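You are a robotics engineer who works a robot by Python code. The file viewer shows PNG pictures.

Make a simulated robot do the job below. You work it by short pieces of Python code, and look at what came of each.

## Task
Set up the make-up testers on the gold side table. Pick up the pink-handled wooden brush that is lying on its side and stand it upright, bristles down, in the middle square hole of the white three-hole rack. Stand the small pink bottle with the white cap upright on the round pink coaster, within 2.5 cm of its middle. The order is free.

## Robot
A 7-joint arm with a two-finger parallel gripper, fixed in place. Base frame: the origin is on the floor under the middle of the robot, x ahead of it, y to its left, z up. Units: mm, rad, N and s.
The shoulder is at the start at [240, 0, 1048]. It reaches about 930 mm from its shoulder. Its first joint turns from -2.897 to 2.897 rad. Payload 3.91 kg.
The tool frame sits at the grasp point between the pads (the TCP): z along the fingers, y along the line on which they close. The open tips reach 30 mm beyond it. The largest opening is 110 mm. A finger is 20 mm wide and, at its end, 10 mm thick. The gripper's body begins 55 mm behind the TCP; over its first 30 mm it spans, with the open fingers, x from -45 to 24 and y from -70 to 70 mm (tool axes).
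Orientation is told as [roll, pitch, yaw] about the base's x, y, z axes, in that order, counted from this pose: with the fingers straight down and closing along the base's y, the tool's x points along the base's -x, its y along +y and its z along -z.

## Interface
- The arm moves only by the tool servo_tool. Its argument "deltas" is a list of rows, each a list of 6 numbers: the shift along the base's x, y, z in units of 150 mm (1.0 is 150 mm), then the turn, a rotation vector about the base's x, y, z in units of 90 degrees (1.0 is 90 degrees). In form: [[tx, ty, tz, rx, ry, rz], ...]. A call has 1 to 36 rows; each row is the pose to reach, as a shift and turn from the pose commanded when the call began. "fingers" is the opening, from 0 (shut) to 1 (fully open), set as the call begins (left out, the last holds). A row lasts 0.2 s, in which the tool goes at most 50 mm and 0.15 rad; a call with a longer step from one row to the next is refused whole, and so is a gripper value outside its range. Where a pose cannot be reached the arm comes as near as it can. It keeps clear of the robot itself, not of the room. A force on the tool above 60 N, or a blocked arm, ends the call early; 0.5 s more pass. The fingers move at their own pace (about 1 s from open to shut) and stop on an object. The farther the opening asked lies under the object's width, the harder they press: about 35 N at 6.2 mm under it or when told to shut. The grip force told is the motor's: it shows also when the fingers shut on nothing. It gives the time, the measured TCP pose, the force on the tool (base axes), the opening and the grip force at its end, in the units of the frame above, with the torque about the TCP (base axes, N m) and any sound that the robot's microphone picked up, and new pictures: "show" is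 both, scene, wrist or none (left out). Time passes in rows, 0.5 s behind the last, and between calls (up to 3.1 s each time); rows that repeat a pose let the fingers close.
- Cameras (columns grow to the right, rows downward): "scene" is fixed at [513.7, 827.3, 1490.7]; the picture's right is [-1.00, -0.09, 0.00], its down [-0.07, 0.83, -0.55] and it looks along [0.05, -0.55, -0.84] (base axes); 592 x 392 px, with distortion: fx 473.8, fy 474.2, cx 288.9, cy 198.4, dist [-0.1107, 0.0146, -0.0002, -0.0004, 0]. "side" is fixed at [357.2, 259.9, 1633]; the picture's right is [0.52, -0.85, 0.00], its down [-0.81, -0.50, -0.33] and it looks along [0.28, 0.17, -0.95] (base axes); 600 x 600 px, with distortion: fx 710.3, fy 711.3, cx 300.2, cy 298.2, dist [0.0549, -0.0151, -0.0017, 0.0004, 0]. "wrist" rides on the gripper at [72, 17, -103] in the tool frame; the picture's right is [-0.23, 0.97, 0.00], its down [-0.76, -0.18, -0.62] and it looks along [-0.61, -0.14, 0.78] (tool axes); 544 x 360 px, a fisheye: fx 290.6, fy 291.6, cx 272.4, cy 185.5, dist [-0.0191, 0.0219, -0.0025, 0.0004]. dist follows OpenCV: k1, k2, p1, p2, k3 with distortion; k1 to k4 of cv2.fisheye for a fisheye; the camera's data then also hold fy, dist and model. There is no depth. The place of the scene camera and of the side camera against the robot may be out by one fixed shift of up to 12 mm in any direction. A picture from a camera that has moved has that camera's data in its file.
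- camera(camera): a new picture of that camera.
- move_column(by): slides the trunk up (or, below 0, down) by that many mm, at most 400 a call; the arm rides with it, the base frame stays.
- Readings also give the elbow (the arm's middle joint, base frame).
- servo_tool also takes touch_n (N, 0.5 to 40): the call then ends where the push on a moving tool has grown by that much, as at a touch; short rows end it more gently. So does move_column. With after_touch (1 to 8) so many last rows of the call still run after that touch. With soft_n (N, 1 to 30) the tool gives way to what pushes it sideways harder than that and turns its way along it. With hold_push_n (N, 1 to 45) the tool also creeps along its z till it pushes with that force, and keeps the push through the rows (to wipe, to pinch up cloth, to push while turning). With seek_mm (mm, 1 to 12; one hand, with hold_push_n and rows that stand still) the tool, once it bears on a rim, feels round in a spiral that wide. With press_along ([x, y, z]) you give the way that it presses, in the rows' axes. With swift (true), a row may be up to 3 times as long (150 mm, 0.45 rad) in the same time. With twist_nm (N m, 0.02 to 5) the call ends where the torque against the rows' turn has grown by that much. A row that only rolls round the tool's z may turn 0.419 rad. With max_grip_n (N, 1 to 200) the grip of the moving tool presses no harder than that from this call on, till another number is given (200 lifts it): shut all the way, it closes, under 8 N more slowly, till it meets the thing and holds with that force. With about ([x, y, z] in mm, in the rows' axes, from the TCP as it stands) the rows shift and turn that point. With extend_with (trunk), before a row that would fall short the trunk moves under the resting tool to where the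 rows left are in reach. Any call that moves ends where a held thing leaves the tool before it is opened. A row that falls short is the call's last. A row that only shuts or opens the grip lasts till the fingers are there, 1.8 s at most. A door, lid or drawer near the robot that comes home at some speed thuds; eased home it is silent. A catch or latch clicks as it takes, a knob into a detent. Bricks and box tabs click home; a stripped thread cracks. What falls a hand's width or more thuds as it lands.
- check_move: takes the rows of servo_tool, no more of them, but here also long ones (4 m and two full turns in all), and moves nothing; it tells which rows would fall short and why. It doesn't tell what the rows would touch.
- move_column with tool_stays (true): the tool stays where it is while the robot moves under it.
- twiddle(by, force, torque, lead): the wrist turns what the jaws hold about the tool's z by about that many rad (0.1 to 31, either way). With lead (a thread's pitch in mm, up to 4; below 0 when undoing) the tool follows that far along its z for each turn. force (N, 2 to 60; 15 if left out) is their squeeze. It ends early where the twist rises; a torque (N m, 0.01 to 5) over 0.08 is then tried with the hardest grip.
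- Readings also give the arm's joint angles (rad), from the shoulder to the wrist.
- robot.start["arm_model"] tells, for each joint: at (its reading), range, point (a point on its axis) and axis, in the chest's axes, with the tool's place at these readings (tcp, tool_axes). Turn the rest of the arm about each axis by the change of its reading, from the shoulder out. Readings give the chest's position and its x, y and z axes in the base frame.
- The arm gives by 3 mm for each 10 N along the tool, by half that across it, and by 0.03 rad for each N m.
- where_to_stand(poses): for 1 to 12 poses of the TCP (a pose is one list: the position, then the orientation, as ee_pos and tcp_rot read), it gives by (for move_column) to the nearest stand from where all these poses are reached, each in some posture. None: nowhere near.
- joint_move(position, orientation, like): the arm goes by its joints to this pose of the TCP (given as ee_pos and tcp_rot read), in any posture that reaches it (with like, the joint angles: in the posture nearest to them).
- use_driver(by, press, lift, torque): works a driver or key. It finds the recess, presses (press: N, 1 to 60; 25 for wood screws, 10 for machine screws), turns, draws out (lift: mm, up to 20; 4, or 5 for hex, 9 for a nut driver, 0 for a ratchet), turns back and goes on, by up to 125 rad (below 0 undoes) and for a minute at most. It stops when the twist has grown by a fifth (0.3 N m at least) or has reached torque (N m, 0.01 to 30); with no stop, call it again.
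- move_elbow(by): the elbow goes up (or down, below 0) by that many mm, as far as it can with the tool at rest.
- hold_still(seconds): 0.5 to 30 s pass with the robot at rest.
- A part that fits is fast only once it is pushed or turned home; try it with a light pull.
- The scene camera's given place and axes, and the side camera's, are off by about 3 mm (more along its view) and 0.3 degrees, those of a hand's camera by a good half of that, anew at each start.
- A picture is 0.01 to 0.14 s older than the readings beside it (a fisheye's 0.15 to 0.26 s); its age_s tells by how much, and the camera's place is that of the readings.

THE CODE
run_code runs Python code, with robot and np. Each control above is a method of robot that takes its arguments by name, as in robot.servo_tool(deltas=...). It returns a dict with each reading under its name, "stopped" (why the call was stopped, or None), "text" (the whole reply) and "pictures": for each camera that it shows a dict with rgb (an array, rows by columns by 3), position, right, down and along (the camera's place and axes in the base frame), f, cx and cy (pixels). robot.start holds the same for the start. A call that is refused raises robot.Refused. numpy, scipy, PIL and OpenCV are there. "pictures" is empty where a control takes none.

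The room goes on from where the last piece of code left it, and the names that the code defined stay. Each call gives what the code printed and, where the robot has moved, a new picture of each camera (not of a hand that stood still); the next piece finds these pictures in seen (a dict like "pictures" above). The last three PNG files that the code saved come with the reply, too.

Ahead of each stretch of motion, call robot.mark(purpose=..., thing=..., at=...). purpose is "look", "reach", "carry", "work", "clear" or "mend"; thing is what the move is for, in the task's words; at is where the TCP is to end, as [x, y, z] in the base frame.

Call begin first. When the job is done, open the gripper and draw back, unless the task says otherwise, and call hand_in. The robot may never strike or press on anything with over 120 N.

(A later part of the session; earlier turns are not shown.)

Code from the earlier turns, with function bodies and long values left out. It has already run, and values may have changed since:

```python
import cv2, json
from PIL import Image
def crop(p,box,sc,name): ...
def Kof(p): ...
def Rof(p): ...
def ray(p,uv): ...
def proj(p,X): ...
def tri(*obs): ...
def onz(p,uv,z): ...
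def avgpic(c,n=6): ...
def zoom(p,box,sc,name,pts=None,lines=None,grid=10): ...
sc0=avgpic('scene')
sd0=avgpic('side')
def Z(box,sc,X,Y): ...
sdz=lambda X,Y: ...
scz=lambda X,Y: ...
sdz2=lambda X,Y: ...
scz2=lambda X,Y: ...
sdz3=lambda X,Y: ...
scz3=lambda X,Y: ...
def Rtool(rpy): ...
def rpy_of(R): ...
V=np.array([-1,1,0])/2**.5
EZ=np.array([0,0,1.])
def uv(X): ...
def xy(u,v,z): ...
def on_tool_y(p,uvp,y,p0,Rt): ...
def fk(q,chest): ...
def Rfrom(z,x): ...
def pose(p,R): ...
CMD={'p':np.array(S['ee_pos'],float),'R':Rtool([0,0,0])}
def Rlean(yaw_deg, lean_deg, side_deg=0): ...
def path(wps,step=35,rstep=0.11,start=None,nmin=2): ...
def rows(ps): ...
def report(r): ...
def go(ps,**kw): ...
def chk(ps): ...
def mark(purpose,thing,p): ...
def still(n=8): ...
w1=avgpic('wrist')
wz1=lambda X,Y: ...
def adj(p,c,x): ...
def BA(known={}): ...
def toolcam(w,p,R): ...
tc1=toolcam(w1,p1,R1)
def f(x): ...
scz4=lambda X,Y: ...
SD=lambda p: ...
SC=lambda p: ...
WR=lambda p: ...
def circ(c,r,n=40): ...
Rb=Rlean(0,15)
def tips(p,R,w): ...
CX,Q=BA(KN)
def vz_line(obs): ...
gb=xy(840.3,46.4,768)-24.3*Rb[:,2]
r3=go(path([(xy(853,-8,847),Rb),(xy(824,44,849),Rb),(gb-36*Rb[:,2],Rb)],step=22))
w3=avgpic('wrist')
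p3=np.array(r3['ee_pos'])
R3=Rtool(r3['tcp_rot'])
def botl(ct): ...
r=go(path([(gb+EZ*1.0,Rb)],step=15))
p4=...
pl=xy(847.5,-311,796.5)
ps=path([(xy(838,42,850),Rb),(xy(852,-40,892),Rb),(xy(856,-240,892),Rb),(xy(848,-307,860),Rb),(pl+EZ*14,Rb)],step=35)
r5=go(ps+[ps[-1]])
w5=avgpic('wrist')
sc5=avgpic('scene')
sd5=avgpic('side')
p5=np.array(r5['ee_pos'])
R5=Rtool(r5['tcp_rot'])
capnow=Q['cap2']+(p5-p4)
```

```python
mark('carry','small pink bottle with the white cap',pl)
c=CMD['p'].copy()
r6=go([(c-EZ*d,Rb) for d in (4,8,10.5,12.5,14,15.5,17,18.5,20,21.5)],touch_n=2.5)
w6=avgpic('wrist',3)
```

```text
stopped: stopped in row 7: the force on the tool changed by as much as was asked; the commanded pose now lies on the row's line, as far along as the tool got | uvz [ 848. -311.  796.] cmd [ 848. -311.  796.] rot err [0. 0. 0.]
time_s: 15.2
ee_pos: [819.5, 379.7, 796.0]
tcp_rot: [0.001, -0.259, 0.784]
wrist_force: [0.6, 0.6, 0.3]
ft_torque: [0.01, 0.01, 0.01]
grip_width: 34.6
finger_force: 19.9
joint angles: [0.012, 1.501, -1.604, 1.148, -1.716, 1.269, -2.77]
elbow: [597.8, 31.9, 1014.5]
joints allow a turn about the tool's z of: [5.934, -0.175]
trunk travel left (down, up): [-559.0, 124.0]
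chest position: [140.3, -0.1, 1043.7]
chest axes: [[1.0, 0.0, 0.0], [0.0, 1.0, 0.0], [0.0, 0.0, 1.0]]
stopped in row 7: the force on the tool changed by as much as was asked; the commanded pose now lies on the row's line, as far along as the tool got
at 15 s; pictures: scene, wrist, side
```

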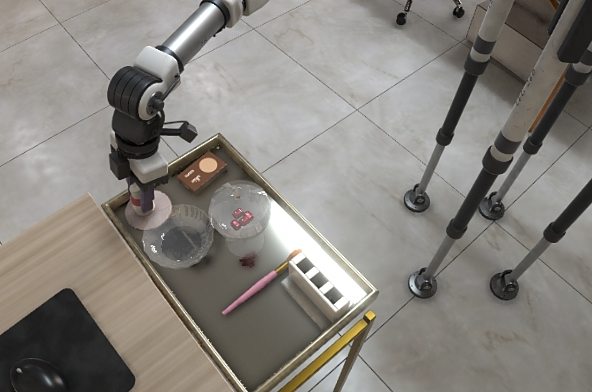

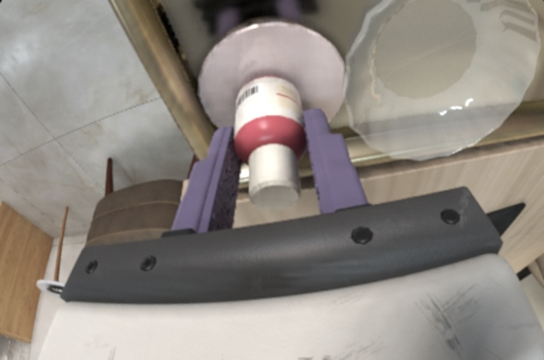

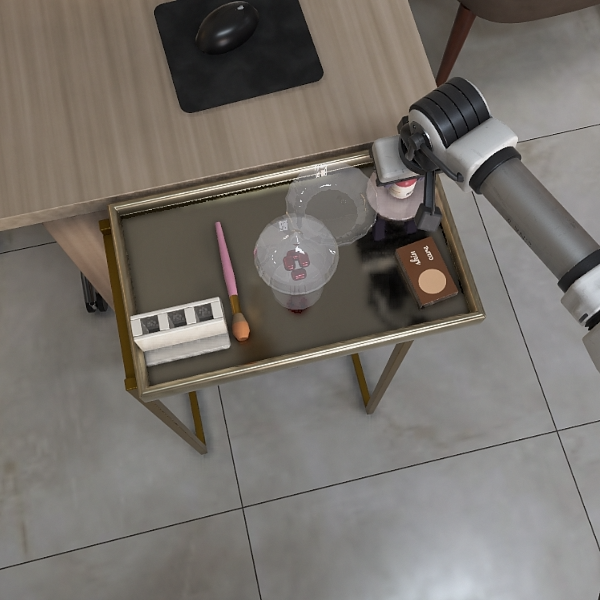

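```python
def rect(p,A,B,s0,s1,hw=18,res=0.16):
    a=(B-A)/np.linalg.norm(B-A); n=np.cross(a,A-p['position']); n/=np.linalg.norm(n); 
    if n@V<0: n=-n
    ss=np.arange(s0,s1,res); tt=np.arange(-hw,hw+1e-6,res)
    X=A+ss[None,:,None]*a+tt[:,None,None]*n
    m=proj(p,X.reshape(-1,3)).reshape(len(tt),len(ss),2).astype(np.float32)
    return cv2.remap(p['rgb'],m[...,0],m[...,1],cv2.INTER_CUBIC),ss,tt
A=Q['handle_end'];B=Q['ferrule_start']
ims=[]
for p in (SD(sd0),SD(sd5),WR(w1),SC(sc0),WR(w3)):
    im,ss,tt=rect(p,A,B,-8,185); im=im.copy()
    g=cv2.GaussianBlur(im.astype(np.float32),(0,0),2)[...,0]; gr=np.gradient(g,axis=0); out=[]
    for s in (3,10,20,30,40,50,60,70,80,90,105,120,140,146,150,154,158,162,166,169):
        j=np.argmin(abs(ss-s)); col=gr[:,j-3:j+4].mean(1); lim=13 if s>135 else 9
        lo=tt[np.argmax(np.where((tt<0)&(tt>-lim),col,-99))]; hi=tt[np.argmin(np.where((tt>0)&(tt<lim),col,99))]; out.append(f'{s}:{hi-lo:.1f}/{(hi+lo)/2:.1f}')
    print(' '.join(out))
    for s in range(0,181,10):
        for t in (-10,0,10): cv2.circle(im,(int((s+8)/.16),int((t+18)/.16)),1,(0,255,255),-1)
    ims.append(im)
Image.fromarray(np.vstack(ims)).save('a.png')
dc=Q['dish_rim']
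DL=[circ([*dc[:2],z],r) for z,r in ((733,33),(840,51),(860,48),(910,8))]
zoom(WR(w1),(50,80,210,260),6,'b.png',lines=DL,grid=20); zoom(SC(sc0),(195,165,290,270),9,'c.png',lines=DL)
```

```text
3:6.6/-0.2 10:7.5/-0.3 20:8.5/0.0 30:8.8/-0.2 40:9.9/-0.2 50:10.9/-0.1 60:11.8/-0.2 70:12.0/-0.3 80:13.1/-0.4 90:12.6/-0.5 105:11.7/-0.2 120:9.3/-0.6 140:13.1/-0.6 146:17.3/-0.2 150:19.4/-0.5 154:20.8/-0.4 158:20.5/-0.7 162:21.4/-0.6 166:17.4/-0.6 169:14.4/-0.4
3:6.7/-0.1 10:7.4/-0.4 20:8.2/-0.2 30:8.8/-0.2 40:9.9/-0.2 50:10.9/-0.1 60:11.8/-0.2 70:12.0/-0.3 80:13.1/-0.4 90:12.5/-0.4 105:11.7/-0.2 120:9.0/-0.4 140:13.1/-0.6 146:17.1/-0.3 150:19.4/-0.5 154:20.6/-0.5 158:20.5/-0.7 162:21.4/-0.6 166:17.4/-0.6 169:14.4/-0.4
3:5.1/-1.2 10:5.6/-0.8 20:6.4/-1.2 30:7.7/-0.6 40:8.8/-0.6 50:9.8/-0.8 60:10.2/-0.6 70:11.4/-0.6 80:12.6/-0.3 90:7.0/-2.8 105:7.0/-2.5 120:12.6/0.8 140:13.4/-0.4 146:17.3/-0.4 150:19.8/-0.6 154:20.8/-0.4 158:21.6/-0.3 162:21.6/-0.2 166:18.1/-0.3 169:14.2/-0.5
3:5.4/-0.4 10:7.2/0.3 20:8.2/0.5 30:8.3/0.1 40:9.3/0.1 50:10.4/0.2 60:11.0/0.0 70:12.3/0.2 80:12.0/-0.3 90:11.0/-0.5 105:9.4/-1.0 120:2.7/-1.3 140:3.2/0.6 146:11.4/4.0 150:11.7/4.3 154:12.2/4.4 158:12.2/4.2 162:12.0/4.3 166:12.0/4.5 169:12.0/4.6
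3:5.3/1.9 10:7.5/2.7 20:8.3/2.8 30:9.6/2.8 40:9.9/2.6 50:11.0/2.7 60:11.8/2.6 70:12.5/2.6 80:13.0/2.4 90:12.8/2.5 105:11.8/2.5 120:12.0/2.2 140:12.0/-5.9 146:9.3/-4.6 150:13.0/-6.4 154:13.0/-6.4 158:13.0/-6.4 162:13.0/-6.4 166:13.0/-6.4 169:13.0/-6.4
at 15 s; pictures: a.png, b.png, c.png
```

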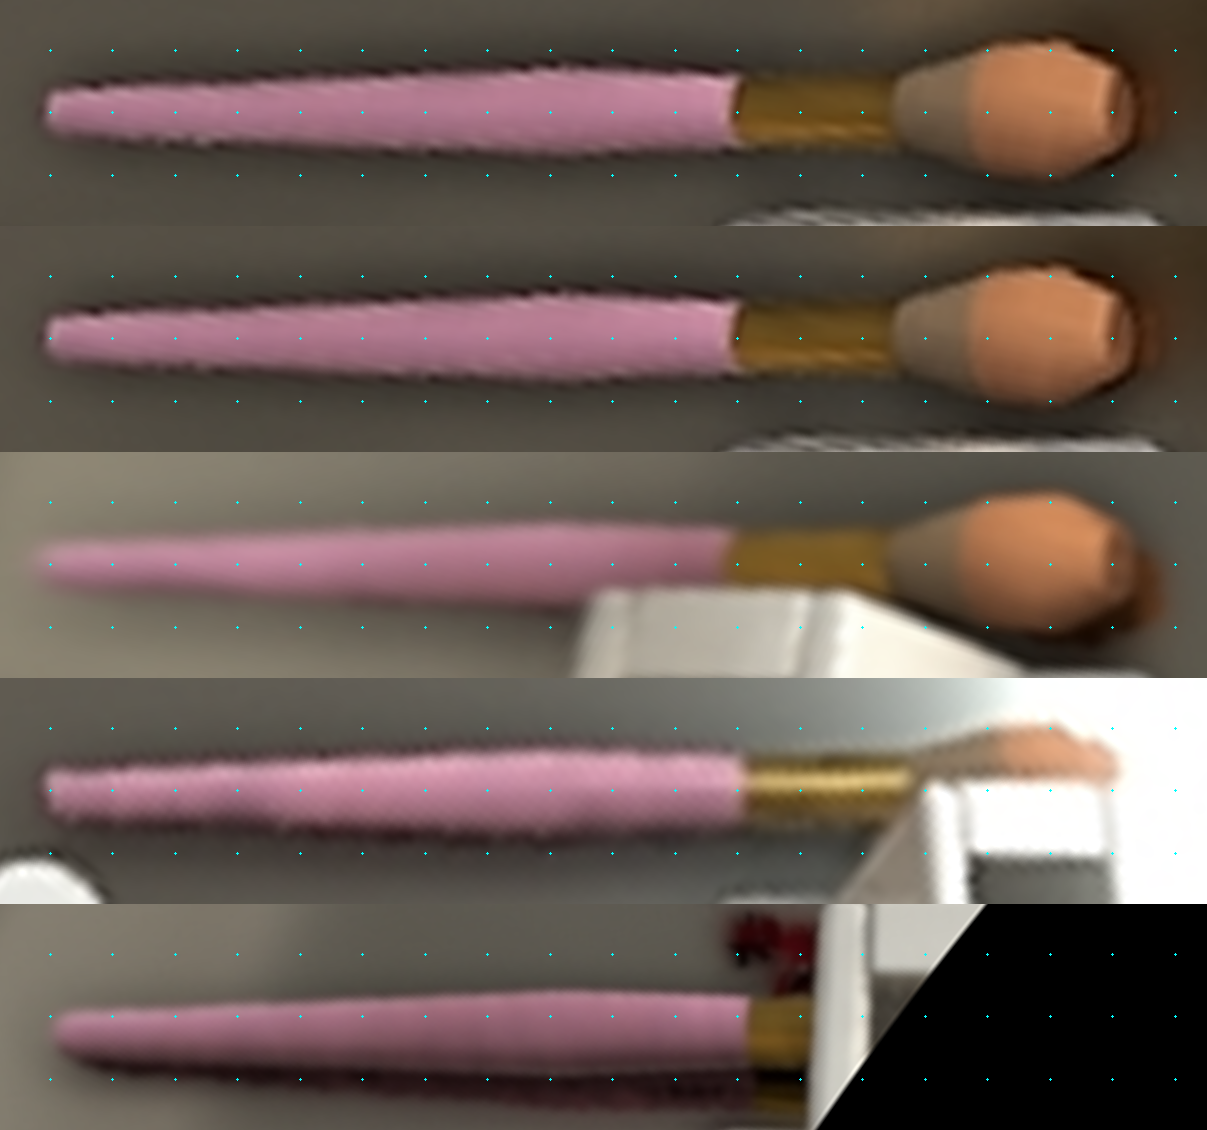

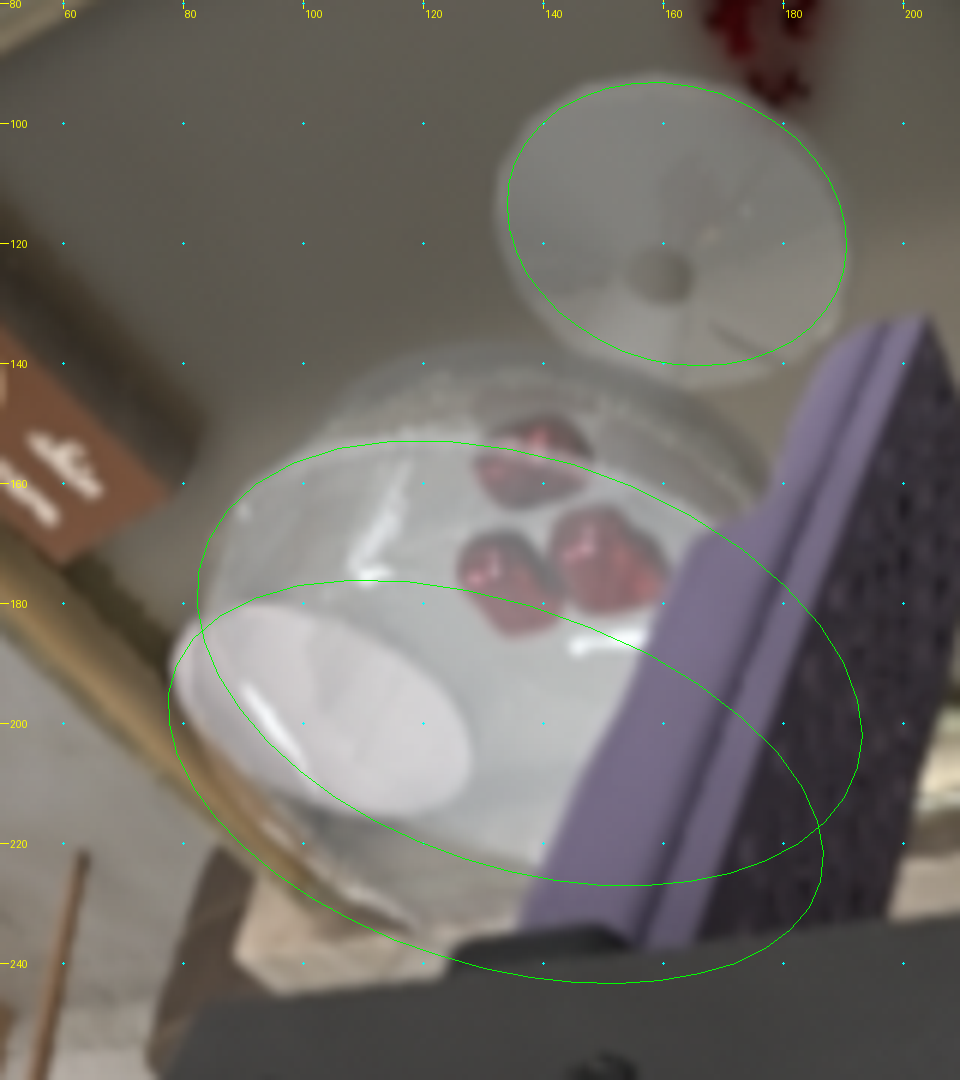

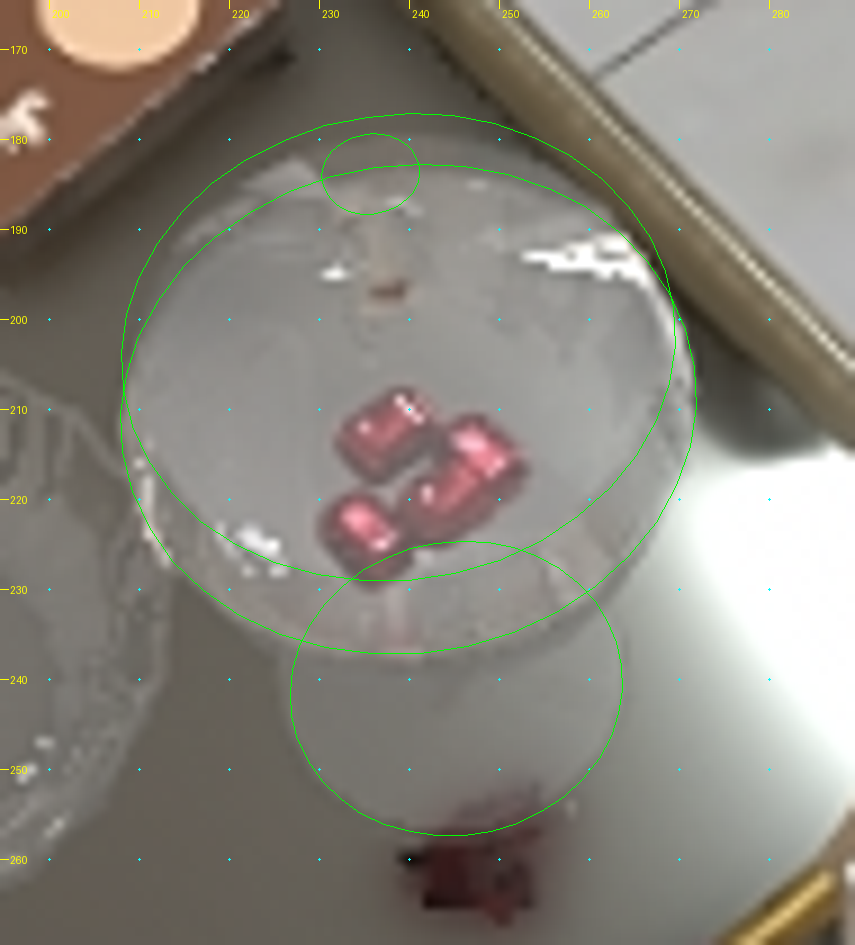

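```python
CMD['p']=xy(847.5,-311,796.7); CMD['R']=Rb
Rg=Rlean(0,-4); tipg=xy(833.5,-55.7,734.5); gg=tipg-30*Rg[:,2]
mark('clear','small pink bottle with the white cap',xy(845,-309,860))
r=go([(CMD['p'],Rb)],fingers=0.46)
mark('reach','pink-handled wooden brush',gg)
ps=path([(xy(843,-310.5,856),Rb),(xy(850,-250,890),Rlean(0,11)),(xy(848,-110,888),Rlean(0,1)),(gg-95*Rg[:,2]-V*4,Rg),(gg-55*Rg[:,2],Rg)],step=35)
t=robot.check_move(deltas=rows(ps))['text']; print(t)
if 'every row' in t and r['grip_width']>45:
    r7=go(ps+[ps[-1]])
    w7=avgpic('wrist'); sc7=avgpic('scene'); sd7=avgpic('side')
    p7=np.array(r7['ee_pos']);R7=Rtool(r7['tcp_rot']); print(toolcam(w7,p7,R7)['position'])
    zoom(WR(w7),(140,0,440,230),4,'a.png',lines=[[A+(B-A)*t for t in np.linspace(0,1,10)]]+tips(p7,R7,r7['grip_width']),grid=20)
    zoom(SD(sd7),(350,140,450,240),9,'b.png',lines=[circ(Q['coaster'],44)])
    zoom(SC(sc7),(110,160,190,240),11,'c.png',lines=[circ(Q['coaster'],44)])
```

```text
stopped: None | uvz [ 848. -311.  796.] cmd [ 847.5 -311.   796.7] rot err [-0.001  0.003 -0.001]
time_s: 16.0
ee_pos: [819.5, 379.7, 796.0]
tcp_rot: [0.001, -0.259, 0.784]
wrist_force: [0.2, -0.1, -0.1]
mean force: [0.08, 0.03, 0.06]
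ft_torque: [0.0, 0.0, -0.01]
grip_width: 50.7
finger_force: 0.1
joint angles: [0.014, 1.501, -1.604, 1.15, -1.716, 1.269, -2.77]
elbow: [597.8, 31.9, 1014.5]
joints allow a turn about the tool's z of: [5.934, -0.175]
trunk travel left (down, up): [-559.0, 124.0]
chest position: [140.3, -0.1, 1043.7]
chest axes: [[1.0, 0.0, 0.0], [0.0, 1.0, 0.0], [0.0, 0.0, 1.0]]
every row is in reach
stopped: None | uvz [838.3 -56.6 816.9] cmd [839.4 -55.7 819.3] rot err [ 0.003 -0.003 -0.002]
time_s: 19.2
ee_pos: [632.8, 552.7, 816.9]
tcp_rot: [0.0, 0.065, 0.783]
wrist_force: [0.9, 0.7, 0.2]
ft_torque: [0.0, -0.01, -0.03]
grip_width: 50.7
finger_force: 0.1
joint angles: [-0.557, 1.552, -1.606, 0.787, -1.529, 1.588, -2.58]
elbow: [528.4, 218.5, 1035.3]
joints allow a turn about the tool's z of: [5.585, -0.349]
trunk travel left (down, up): [-559.0, 124.0]
chest position: [140.3, -0.1, 1043.7]
chest axes: [[1.0, 0.0, 0.0001], [0.0, 1.0, 0.0], [-0.0001, 0.0, 1.0]]
[  71.40775585   19.2908972  -104.58261657]
at 19 s; pictures: scene, wrist, side, a.png, b.png, c.png
```

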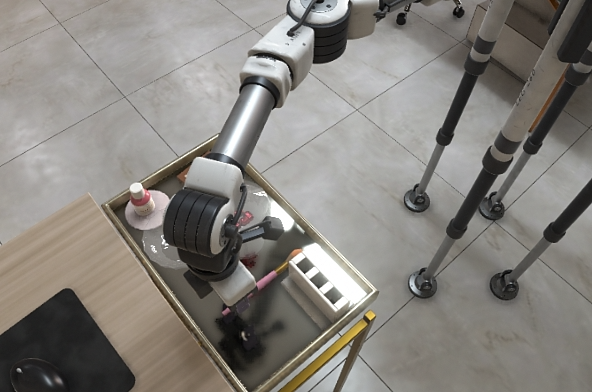

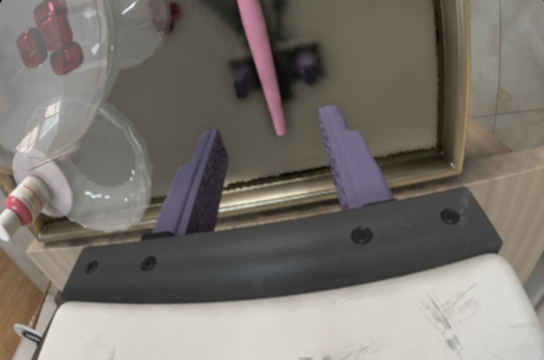

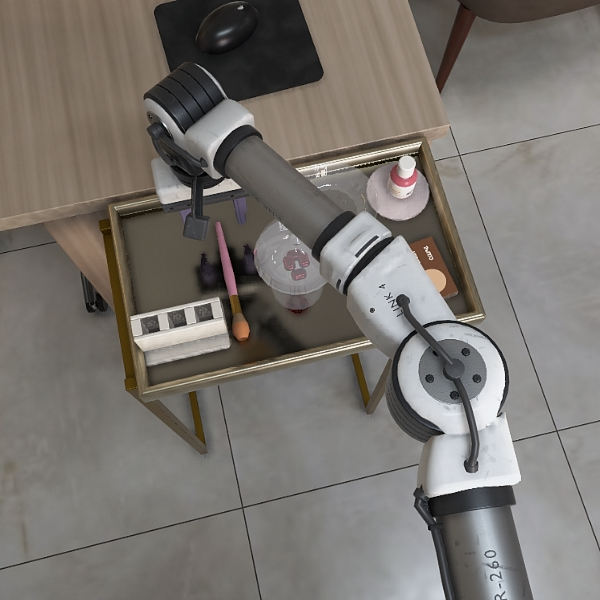

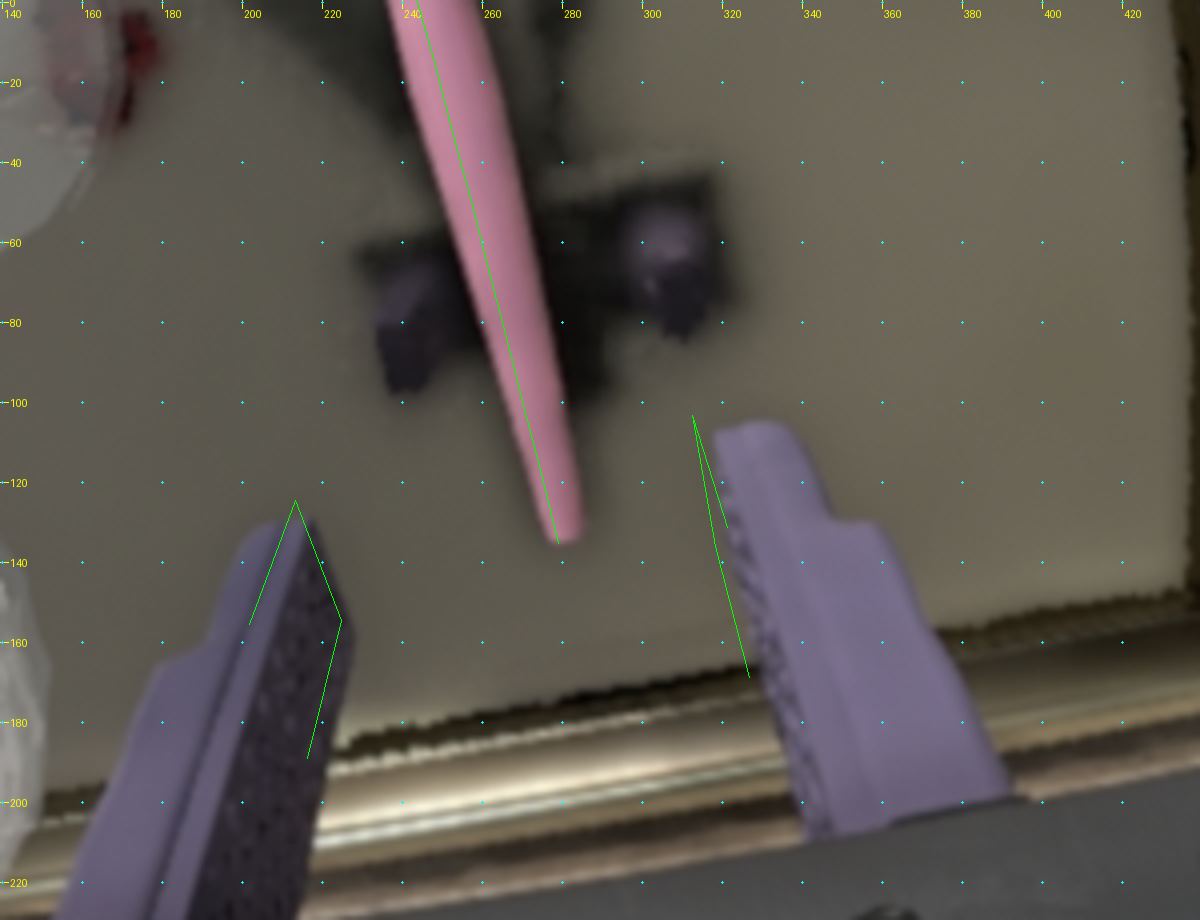

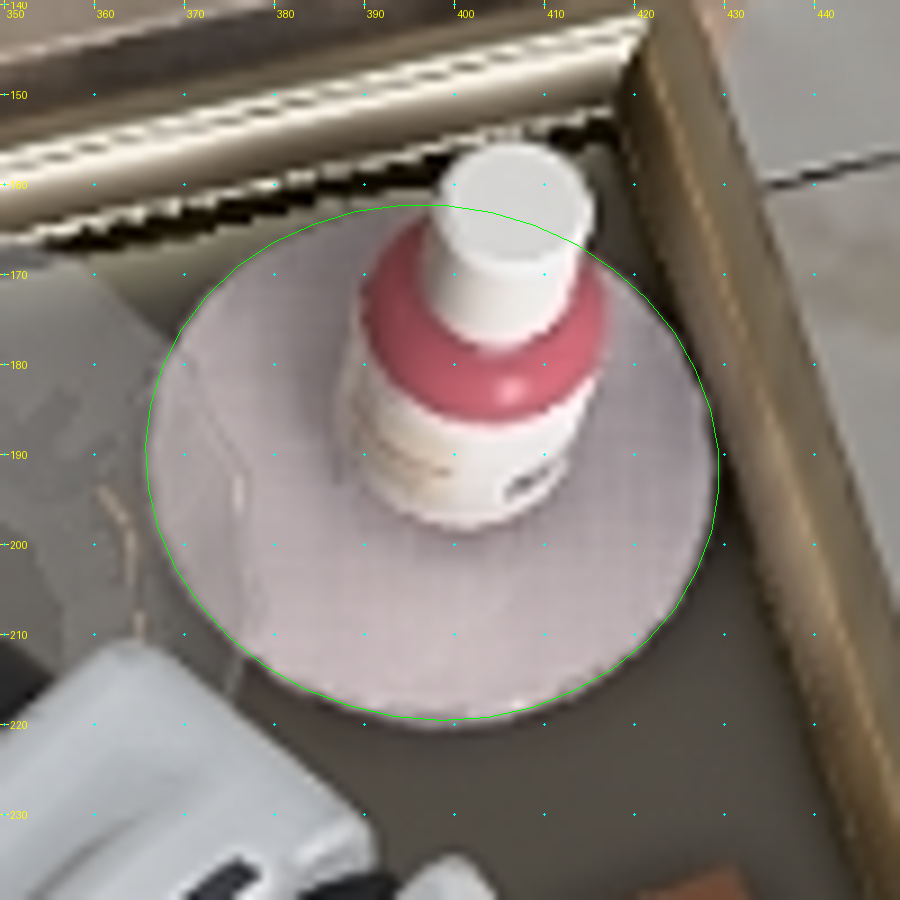

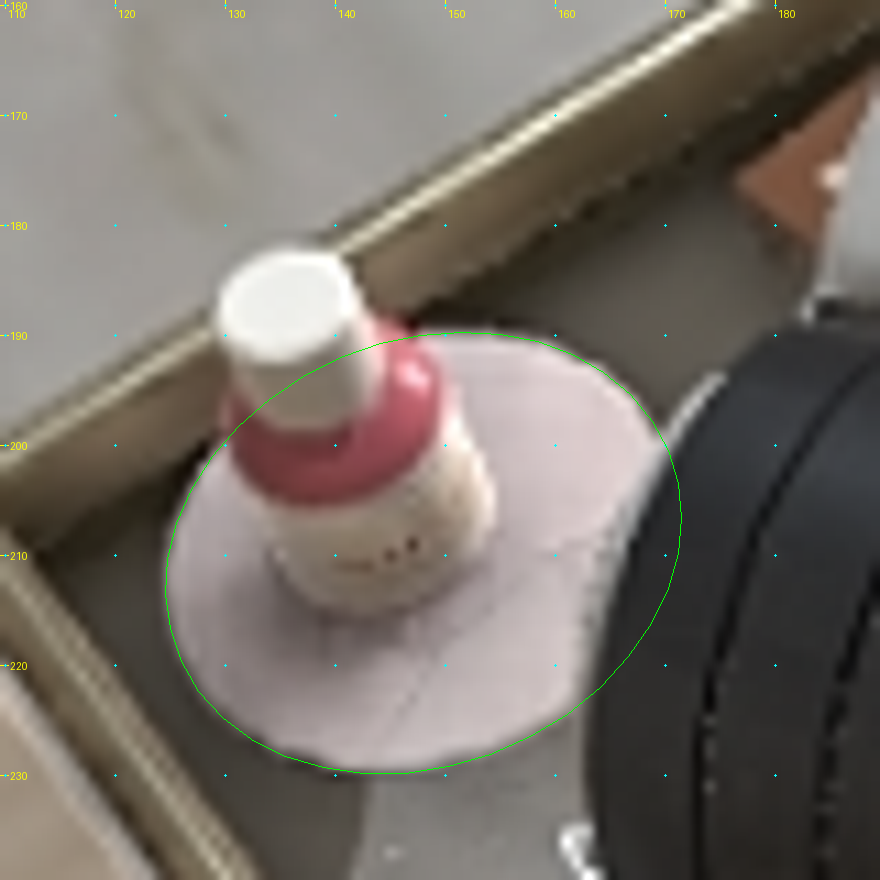

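```python
capF,e=tri((SD(sd7),Z((350,140),9,516,201)),(SC(sc7),Z((110,160),11,287,303))); print('bottle cap',uv(capF).round(1),e,'off middle',np.linalg.norm((capF-Q['coaster'])[:2]).round(1))
TC=dict(tc1); TC['position']=np.array([70.2,17.5,-103.4])
def wcam(w,p,R):
    q=dict(w); q['position']=p+R@TC['position']; q['right'],q['down'],q['along']=Rof(TC)@R.T; return q
def pinkline(w,r0,r1,c0,c1,st=10):
    im=w['rgb'].astype(float); m=im[...,0]-im[...,1]; out=[]
    for y in range(r0,r1,st):
        row=m[y,c0:c1]; k=np.where(row>max(20,row.max()*.5))[0]
        if len(k): out.append((c0+(k[0]+k[-1])/2,y))
    return out
W7=wcam(w7,p7,R7)
for u in pinkline(w7,5,130,220,300,15): print(u,uv(onz(W7,u,739)).round(1))
print('end',uv(onz(W7,(281,133),738)).round(1),'tcp',uv(p7).round(1),'fk',uv(fk(r7['joint angles'],np.array(r7['chest position']))[0]).round(1))
def box(p,R,x0,x1,y0,y1,z): return [p+R@np.array(a) for a in [(x0,y0,z),(x1,y0,z),(x1,y1,z),(x0,y1,z),(x0,y0,z)]]
zoom(W7,(0,0,240,240),4,'a.png',lines=DL[:3],grid=20)
zoom(SD(sd7),(140,140,350,320),6,'b.png',lines=DL[1:2]+tips(p7,R7,r7['grip_width'])+[box(p7,R7,-24,24,-70,70,-55),box(p7,R7,-31,31,-70,70,-85)])
```

```text
bottle cap [ 855.5 -311.6  809.2] [0.2, 0.2] off middle 4.3
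(np.float64(248.0), 5) [768.6 -55.5 739. ]
(np.float64(252.5), 20) [778.7 -55.3 739. ]
(np.float64(256.0), 35) [788.6 -55.5 739. ]
(np.float64(260.0), 50) [798.7 -55.5 739. ]
(np.float64(264.0), 65) [808.9 -55.4 739. ]
(np.float64(267.5), 80) [819.3 -55.6 739. ]
(np.float64(272.0), 95) [830.  -55.2 739. ]
(np.float64(275.5), 110) [840.9 -55.4 739. ]
(np.float64(279.0), 125) [852.2 -55.5 739. ]
end [858.9 -55.6 738. ] tcp [838.3 -56.6 816.9] fk [839.2 -57.  817.8]
at 19 s; pictures: a.png, b.png
```

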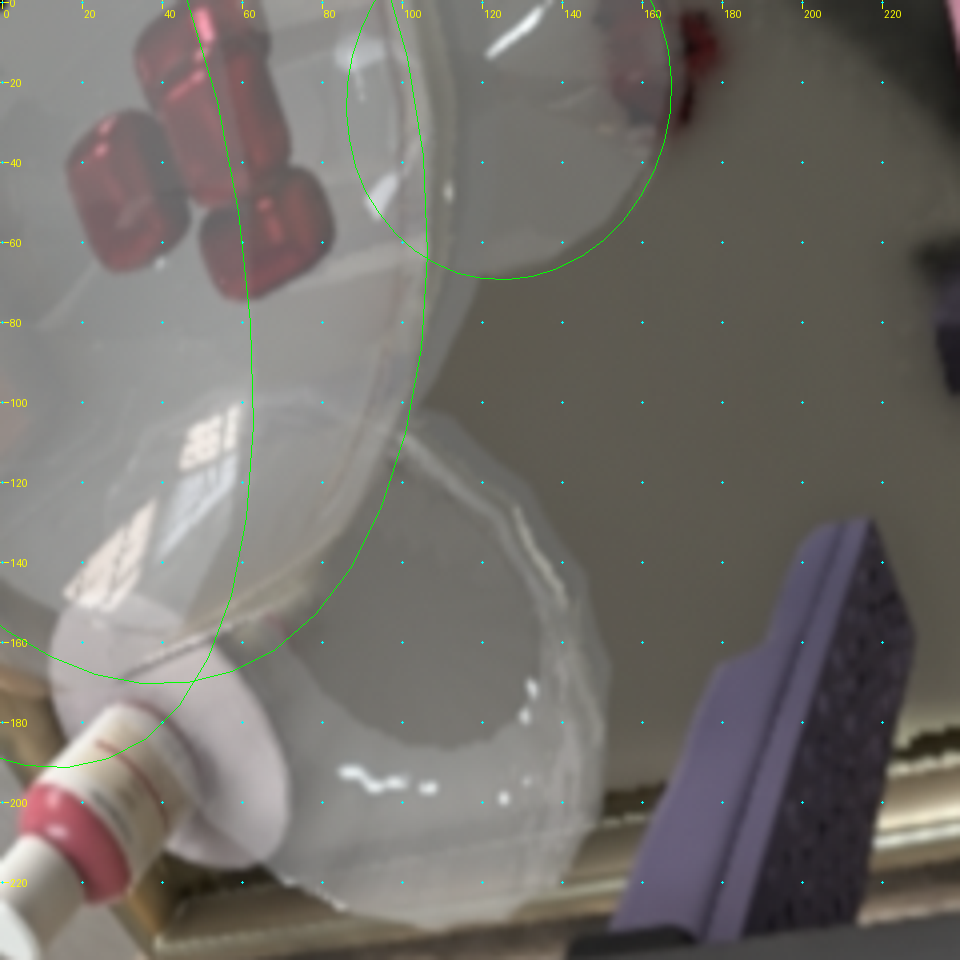

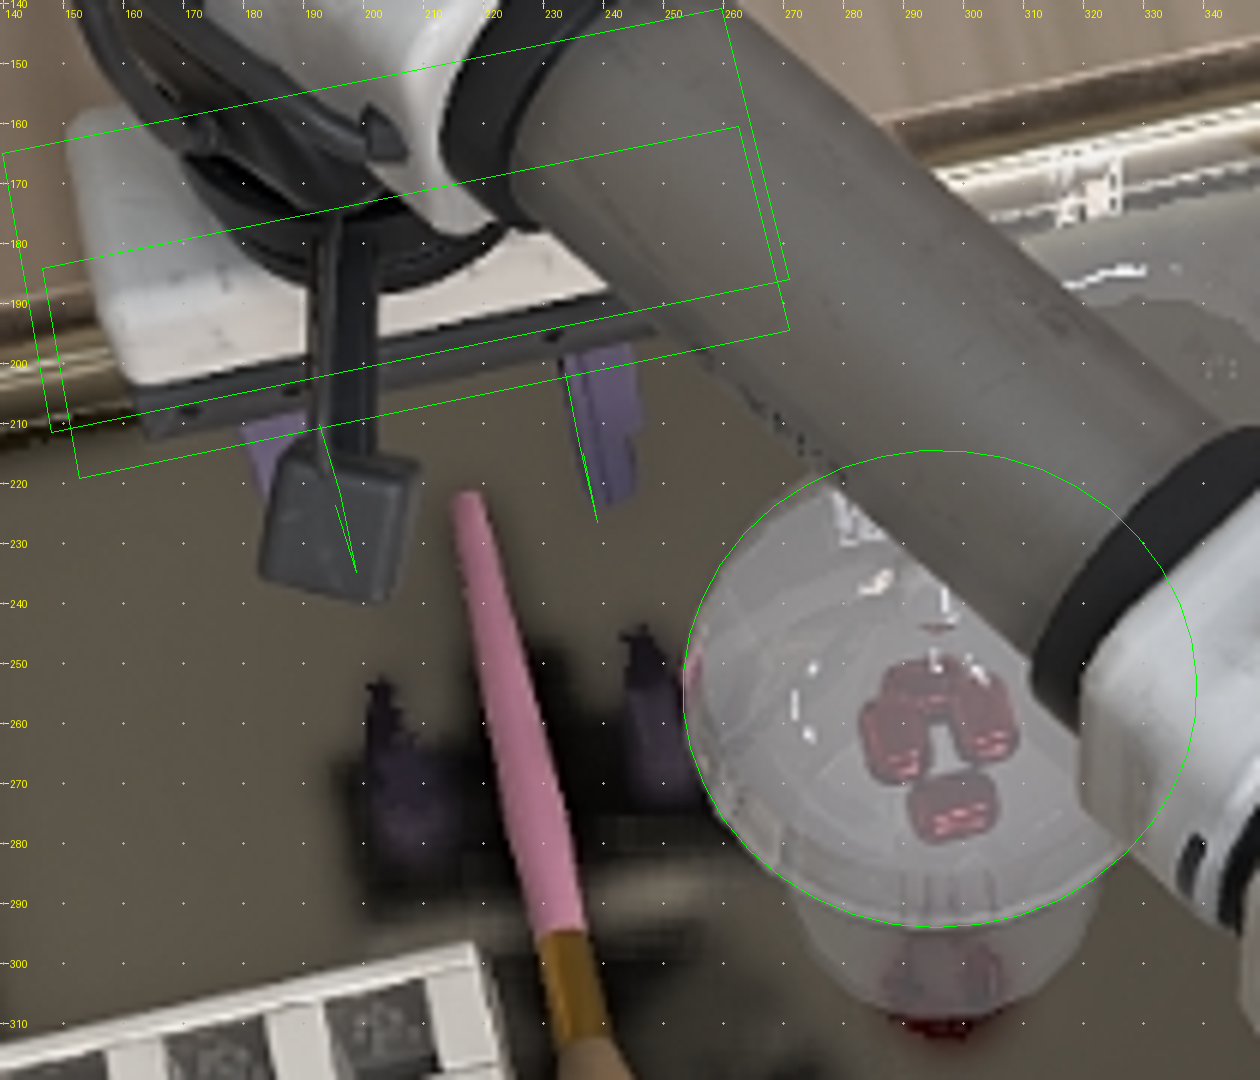

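```python
tipg=xy(828,-54.7,734); gg=tipg-30*Rg[:,2]
mark('reach','pink-handled wooden brush',gg)
ps=path([(gg+EZ*7,Rg)],step=10)+[(gg+EZ*d,Rg) for d in (5,3.5,2,0.5,-1,-2.5,-4,-5.5,-7)]
r8=go(ps,fingers=0.25,touch_n=2.5)
w8=avgpic('wrist'); sc8=avgpic('scene'); sd8=avgpic('side')
p8=np.array(r8['ee_pos']);R8=Rtool(r8['tcp_rot']);W8=wcam(w8,p8,R8)
for u in pinkline(w8,5,170,220,300,20): print(u,(R8.T@(onz(W8,u,p8[2]-24.5)-p8)).round(1))
zoom(W8,(160,0,400,230),4,'a.png',lines=tips(p8,R8,r8['grip_width']),grid=20)
zoom(SD(sd8),(140,160,350,350),5,'b.png',lines=DL[1:2]+tips(p8,R8,r8['grip_width']))
```

```text
stopped: stopped in row 12: the force on the tool changed by as much as was asked; the commanded pose now lies on the row's line, as far along as the tool got | uvz [828.1 -54.4 764.2] cmd [828.1 -54.4 764.2] rot err [0. 0. 0.]
time_s: 22.9
ee_pos: [624.0, 547.1, 764.2]
tcp_rot: [0.0, 0.068, 0.782]
wrist_force: [-0.7, 0.2, 0.2]
ft_torque: [0.0, 0.03, 0.01]
grip_width: 27.6
finger_force: 0.1
joint angles: [-0.538, 1.48, -1.637, 0.831, -1.555, 1.518, -2.555]
elbow: [529.4, 215.0, 1009.8]
joints allow a turn about the tool's z of: [5.585, -0.349]
trunk travel left (down, up): [-559.0, 124.0]
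chest position: [140.3, -0.1, 1043.7]
chest axes: [[1.0, 0.0, 0.0], [0.0, 1.0, 0.0], [0.0, 0.0, 1.0]]
stopped in row 12: the force on the tool changed by as much as was asked; the commanded pose now lies on the row's line, as far along as the tool got
(np.float64(232.5), 5) [67.9 -0.8 29.2]
(np.float64(237.5), 25) [58.4 -1.  28.5]
(np.float64(243.0), 45) [48.8 -1.  27.9]
(np.float64(248.5), 65) [39.1 -1.  27.2]
(np.float64(254.0), 85) [29.2 -1.  26.5]
(np.float64(260.0), 105) [18.8 -0.7 25.8]
(np.float64(264.5), 125) [ 8.2 -1.1 25.1]
(np.float64(270.0), 145) [-3.1 -1.  24.3]
(np.float64(276.5), 165) [-15.4  -0.4  23.5]
at 23 s; pictures: scene, wrist, side, a.png, b.png
```

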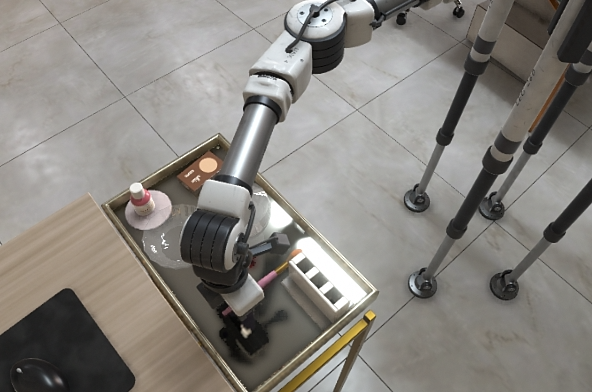

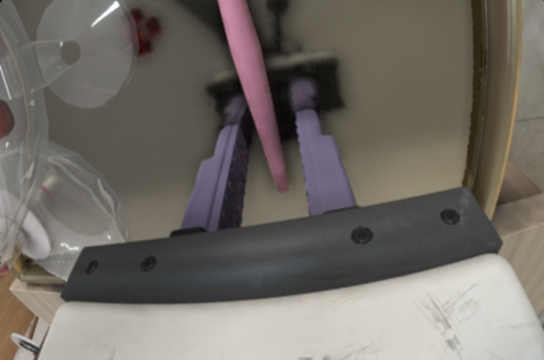

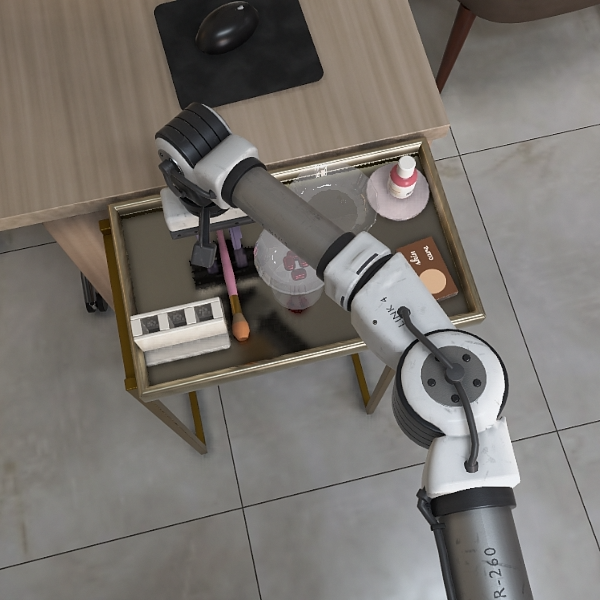

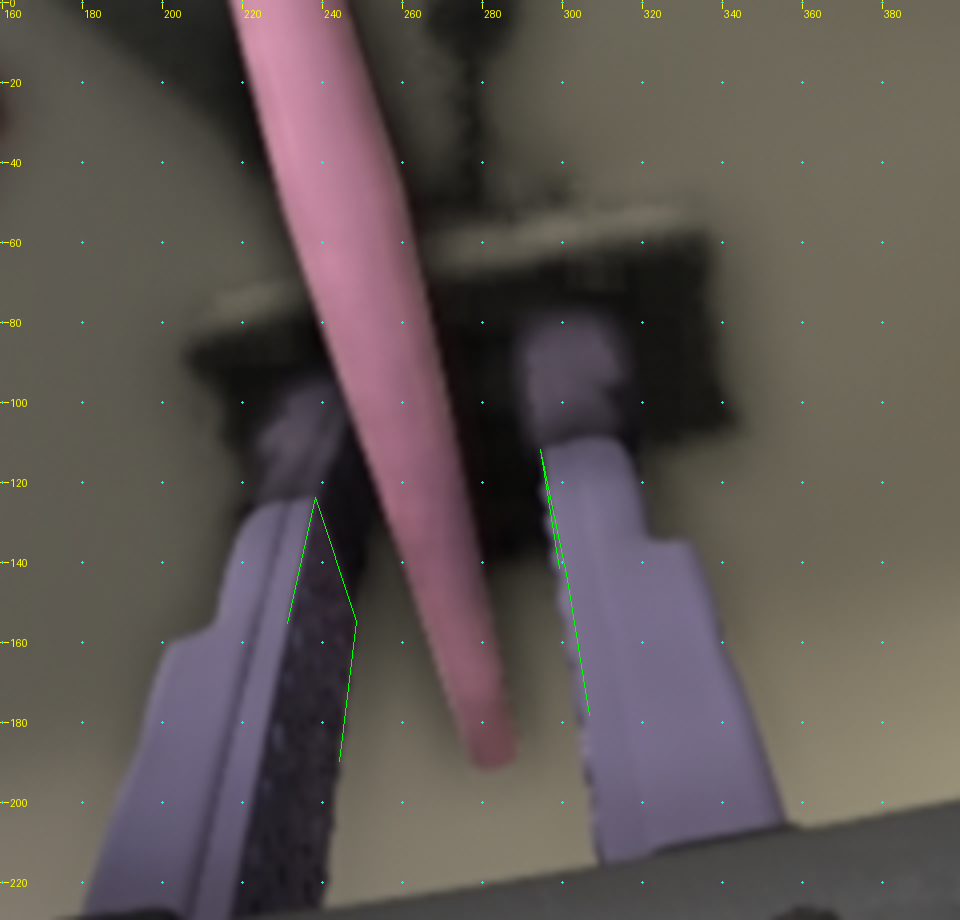

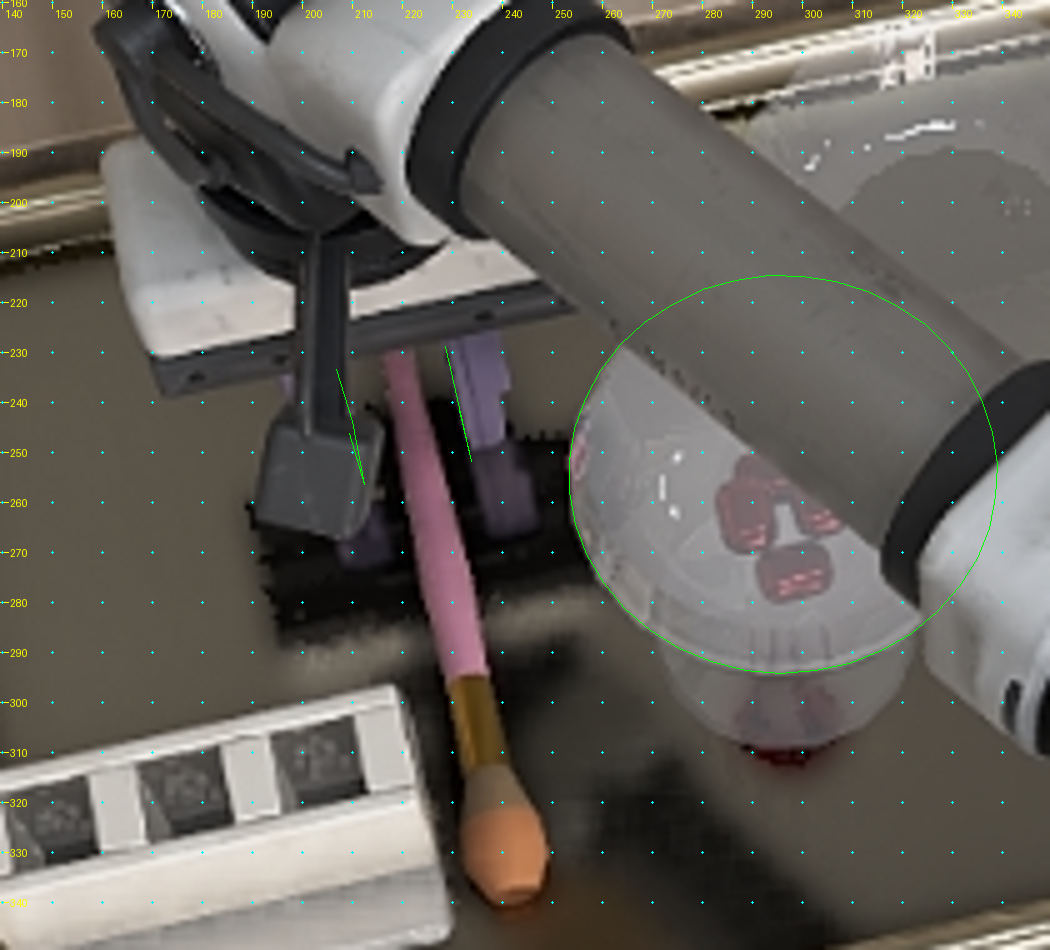

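```python
CMD['p']=gg+EZ*0.8; CMD['R']=Rg
mark('reach','pink-handled wooden brush',CMD['p'])
r9=go([(CMD['p'],Rg)],fingers=0.0,max_grip_n=35)
w9=avgpic('wrist'); sc9=avgpic('scene'); sd9=avgpic('side')
p9=np.array(r9['ee_pos']);R9=Rtool(r9['tcp_rot']);W9=wcam(w9,p9,R9)
for u in pinkline(w9,5,130,220,300,20): print(u,(R9.T@(onz(W9,u,p9[2]-24.5)-p9)).round(1))
zoom(W9,(160,0,400,230),4,'a.png',grid=20)
zoom(SD(sd9),(140,200,300,360),6,'b.png')
```

```text
stopped: None | uvz [830.6 -54.8 765.4] cmd [830.1 -54.7 764.7] rot err [-0.001  0.001 -0.003]
time_s: 23.6
ee_pos: [626.1, 548.6, 765.4]
tcp_rot: [0.0, 0.071, 0.782]
wrist_force: [0.6, 0.1, 0.4]
mean force: [-0.29, 0.04, -0.15]
ft_torque: [-0.01, 0.0, 0.0]
grip_width: 8.7
finger_force: 35.1
joint angles: [-0.539, 1.48, -1.635, 0.824, -1.553, 1.518, -2.559]
elbow: [528.8, 215.7, 1009.2]
joints allow a turn about the tool's z of: [5.585, -0.349]
trunk travel left (down, up): [-559.0, 124.0]
chest position: [140.3, -0.1, 1043.7]
chest axes: [[1.0, 0.0, 0.0], [0.0, 1.0, 0.0], [0.0, 0.0, 1.0]]
(np.float64(234.0), 5) [67.8 -0.2 29.4]
(np.float64(239.5), 25) [58.2 -0.2 28.7]
(np.float64(245.5), 45) [48.5  0.  28. ]
(np.float64(250.5), 65) [38.9 -0.1 27.3]
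(np.float64(256.5), 85) [28.9  0.1 26.6]
(np.float64(261.0), 105) [18.7 -0.2 25.9]
(np.float64(265.0), 125) [ 8.2 -0.9 25.1]
at 24 s; pictures: scene, wrist, side, a.png, b.png
```

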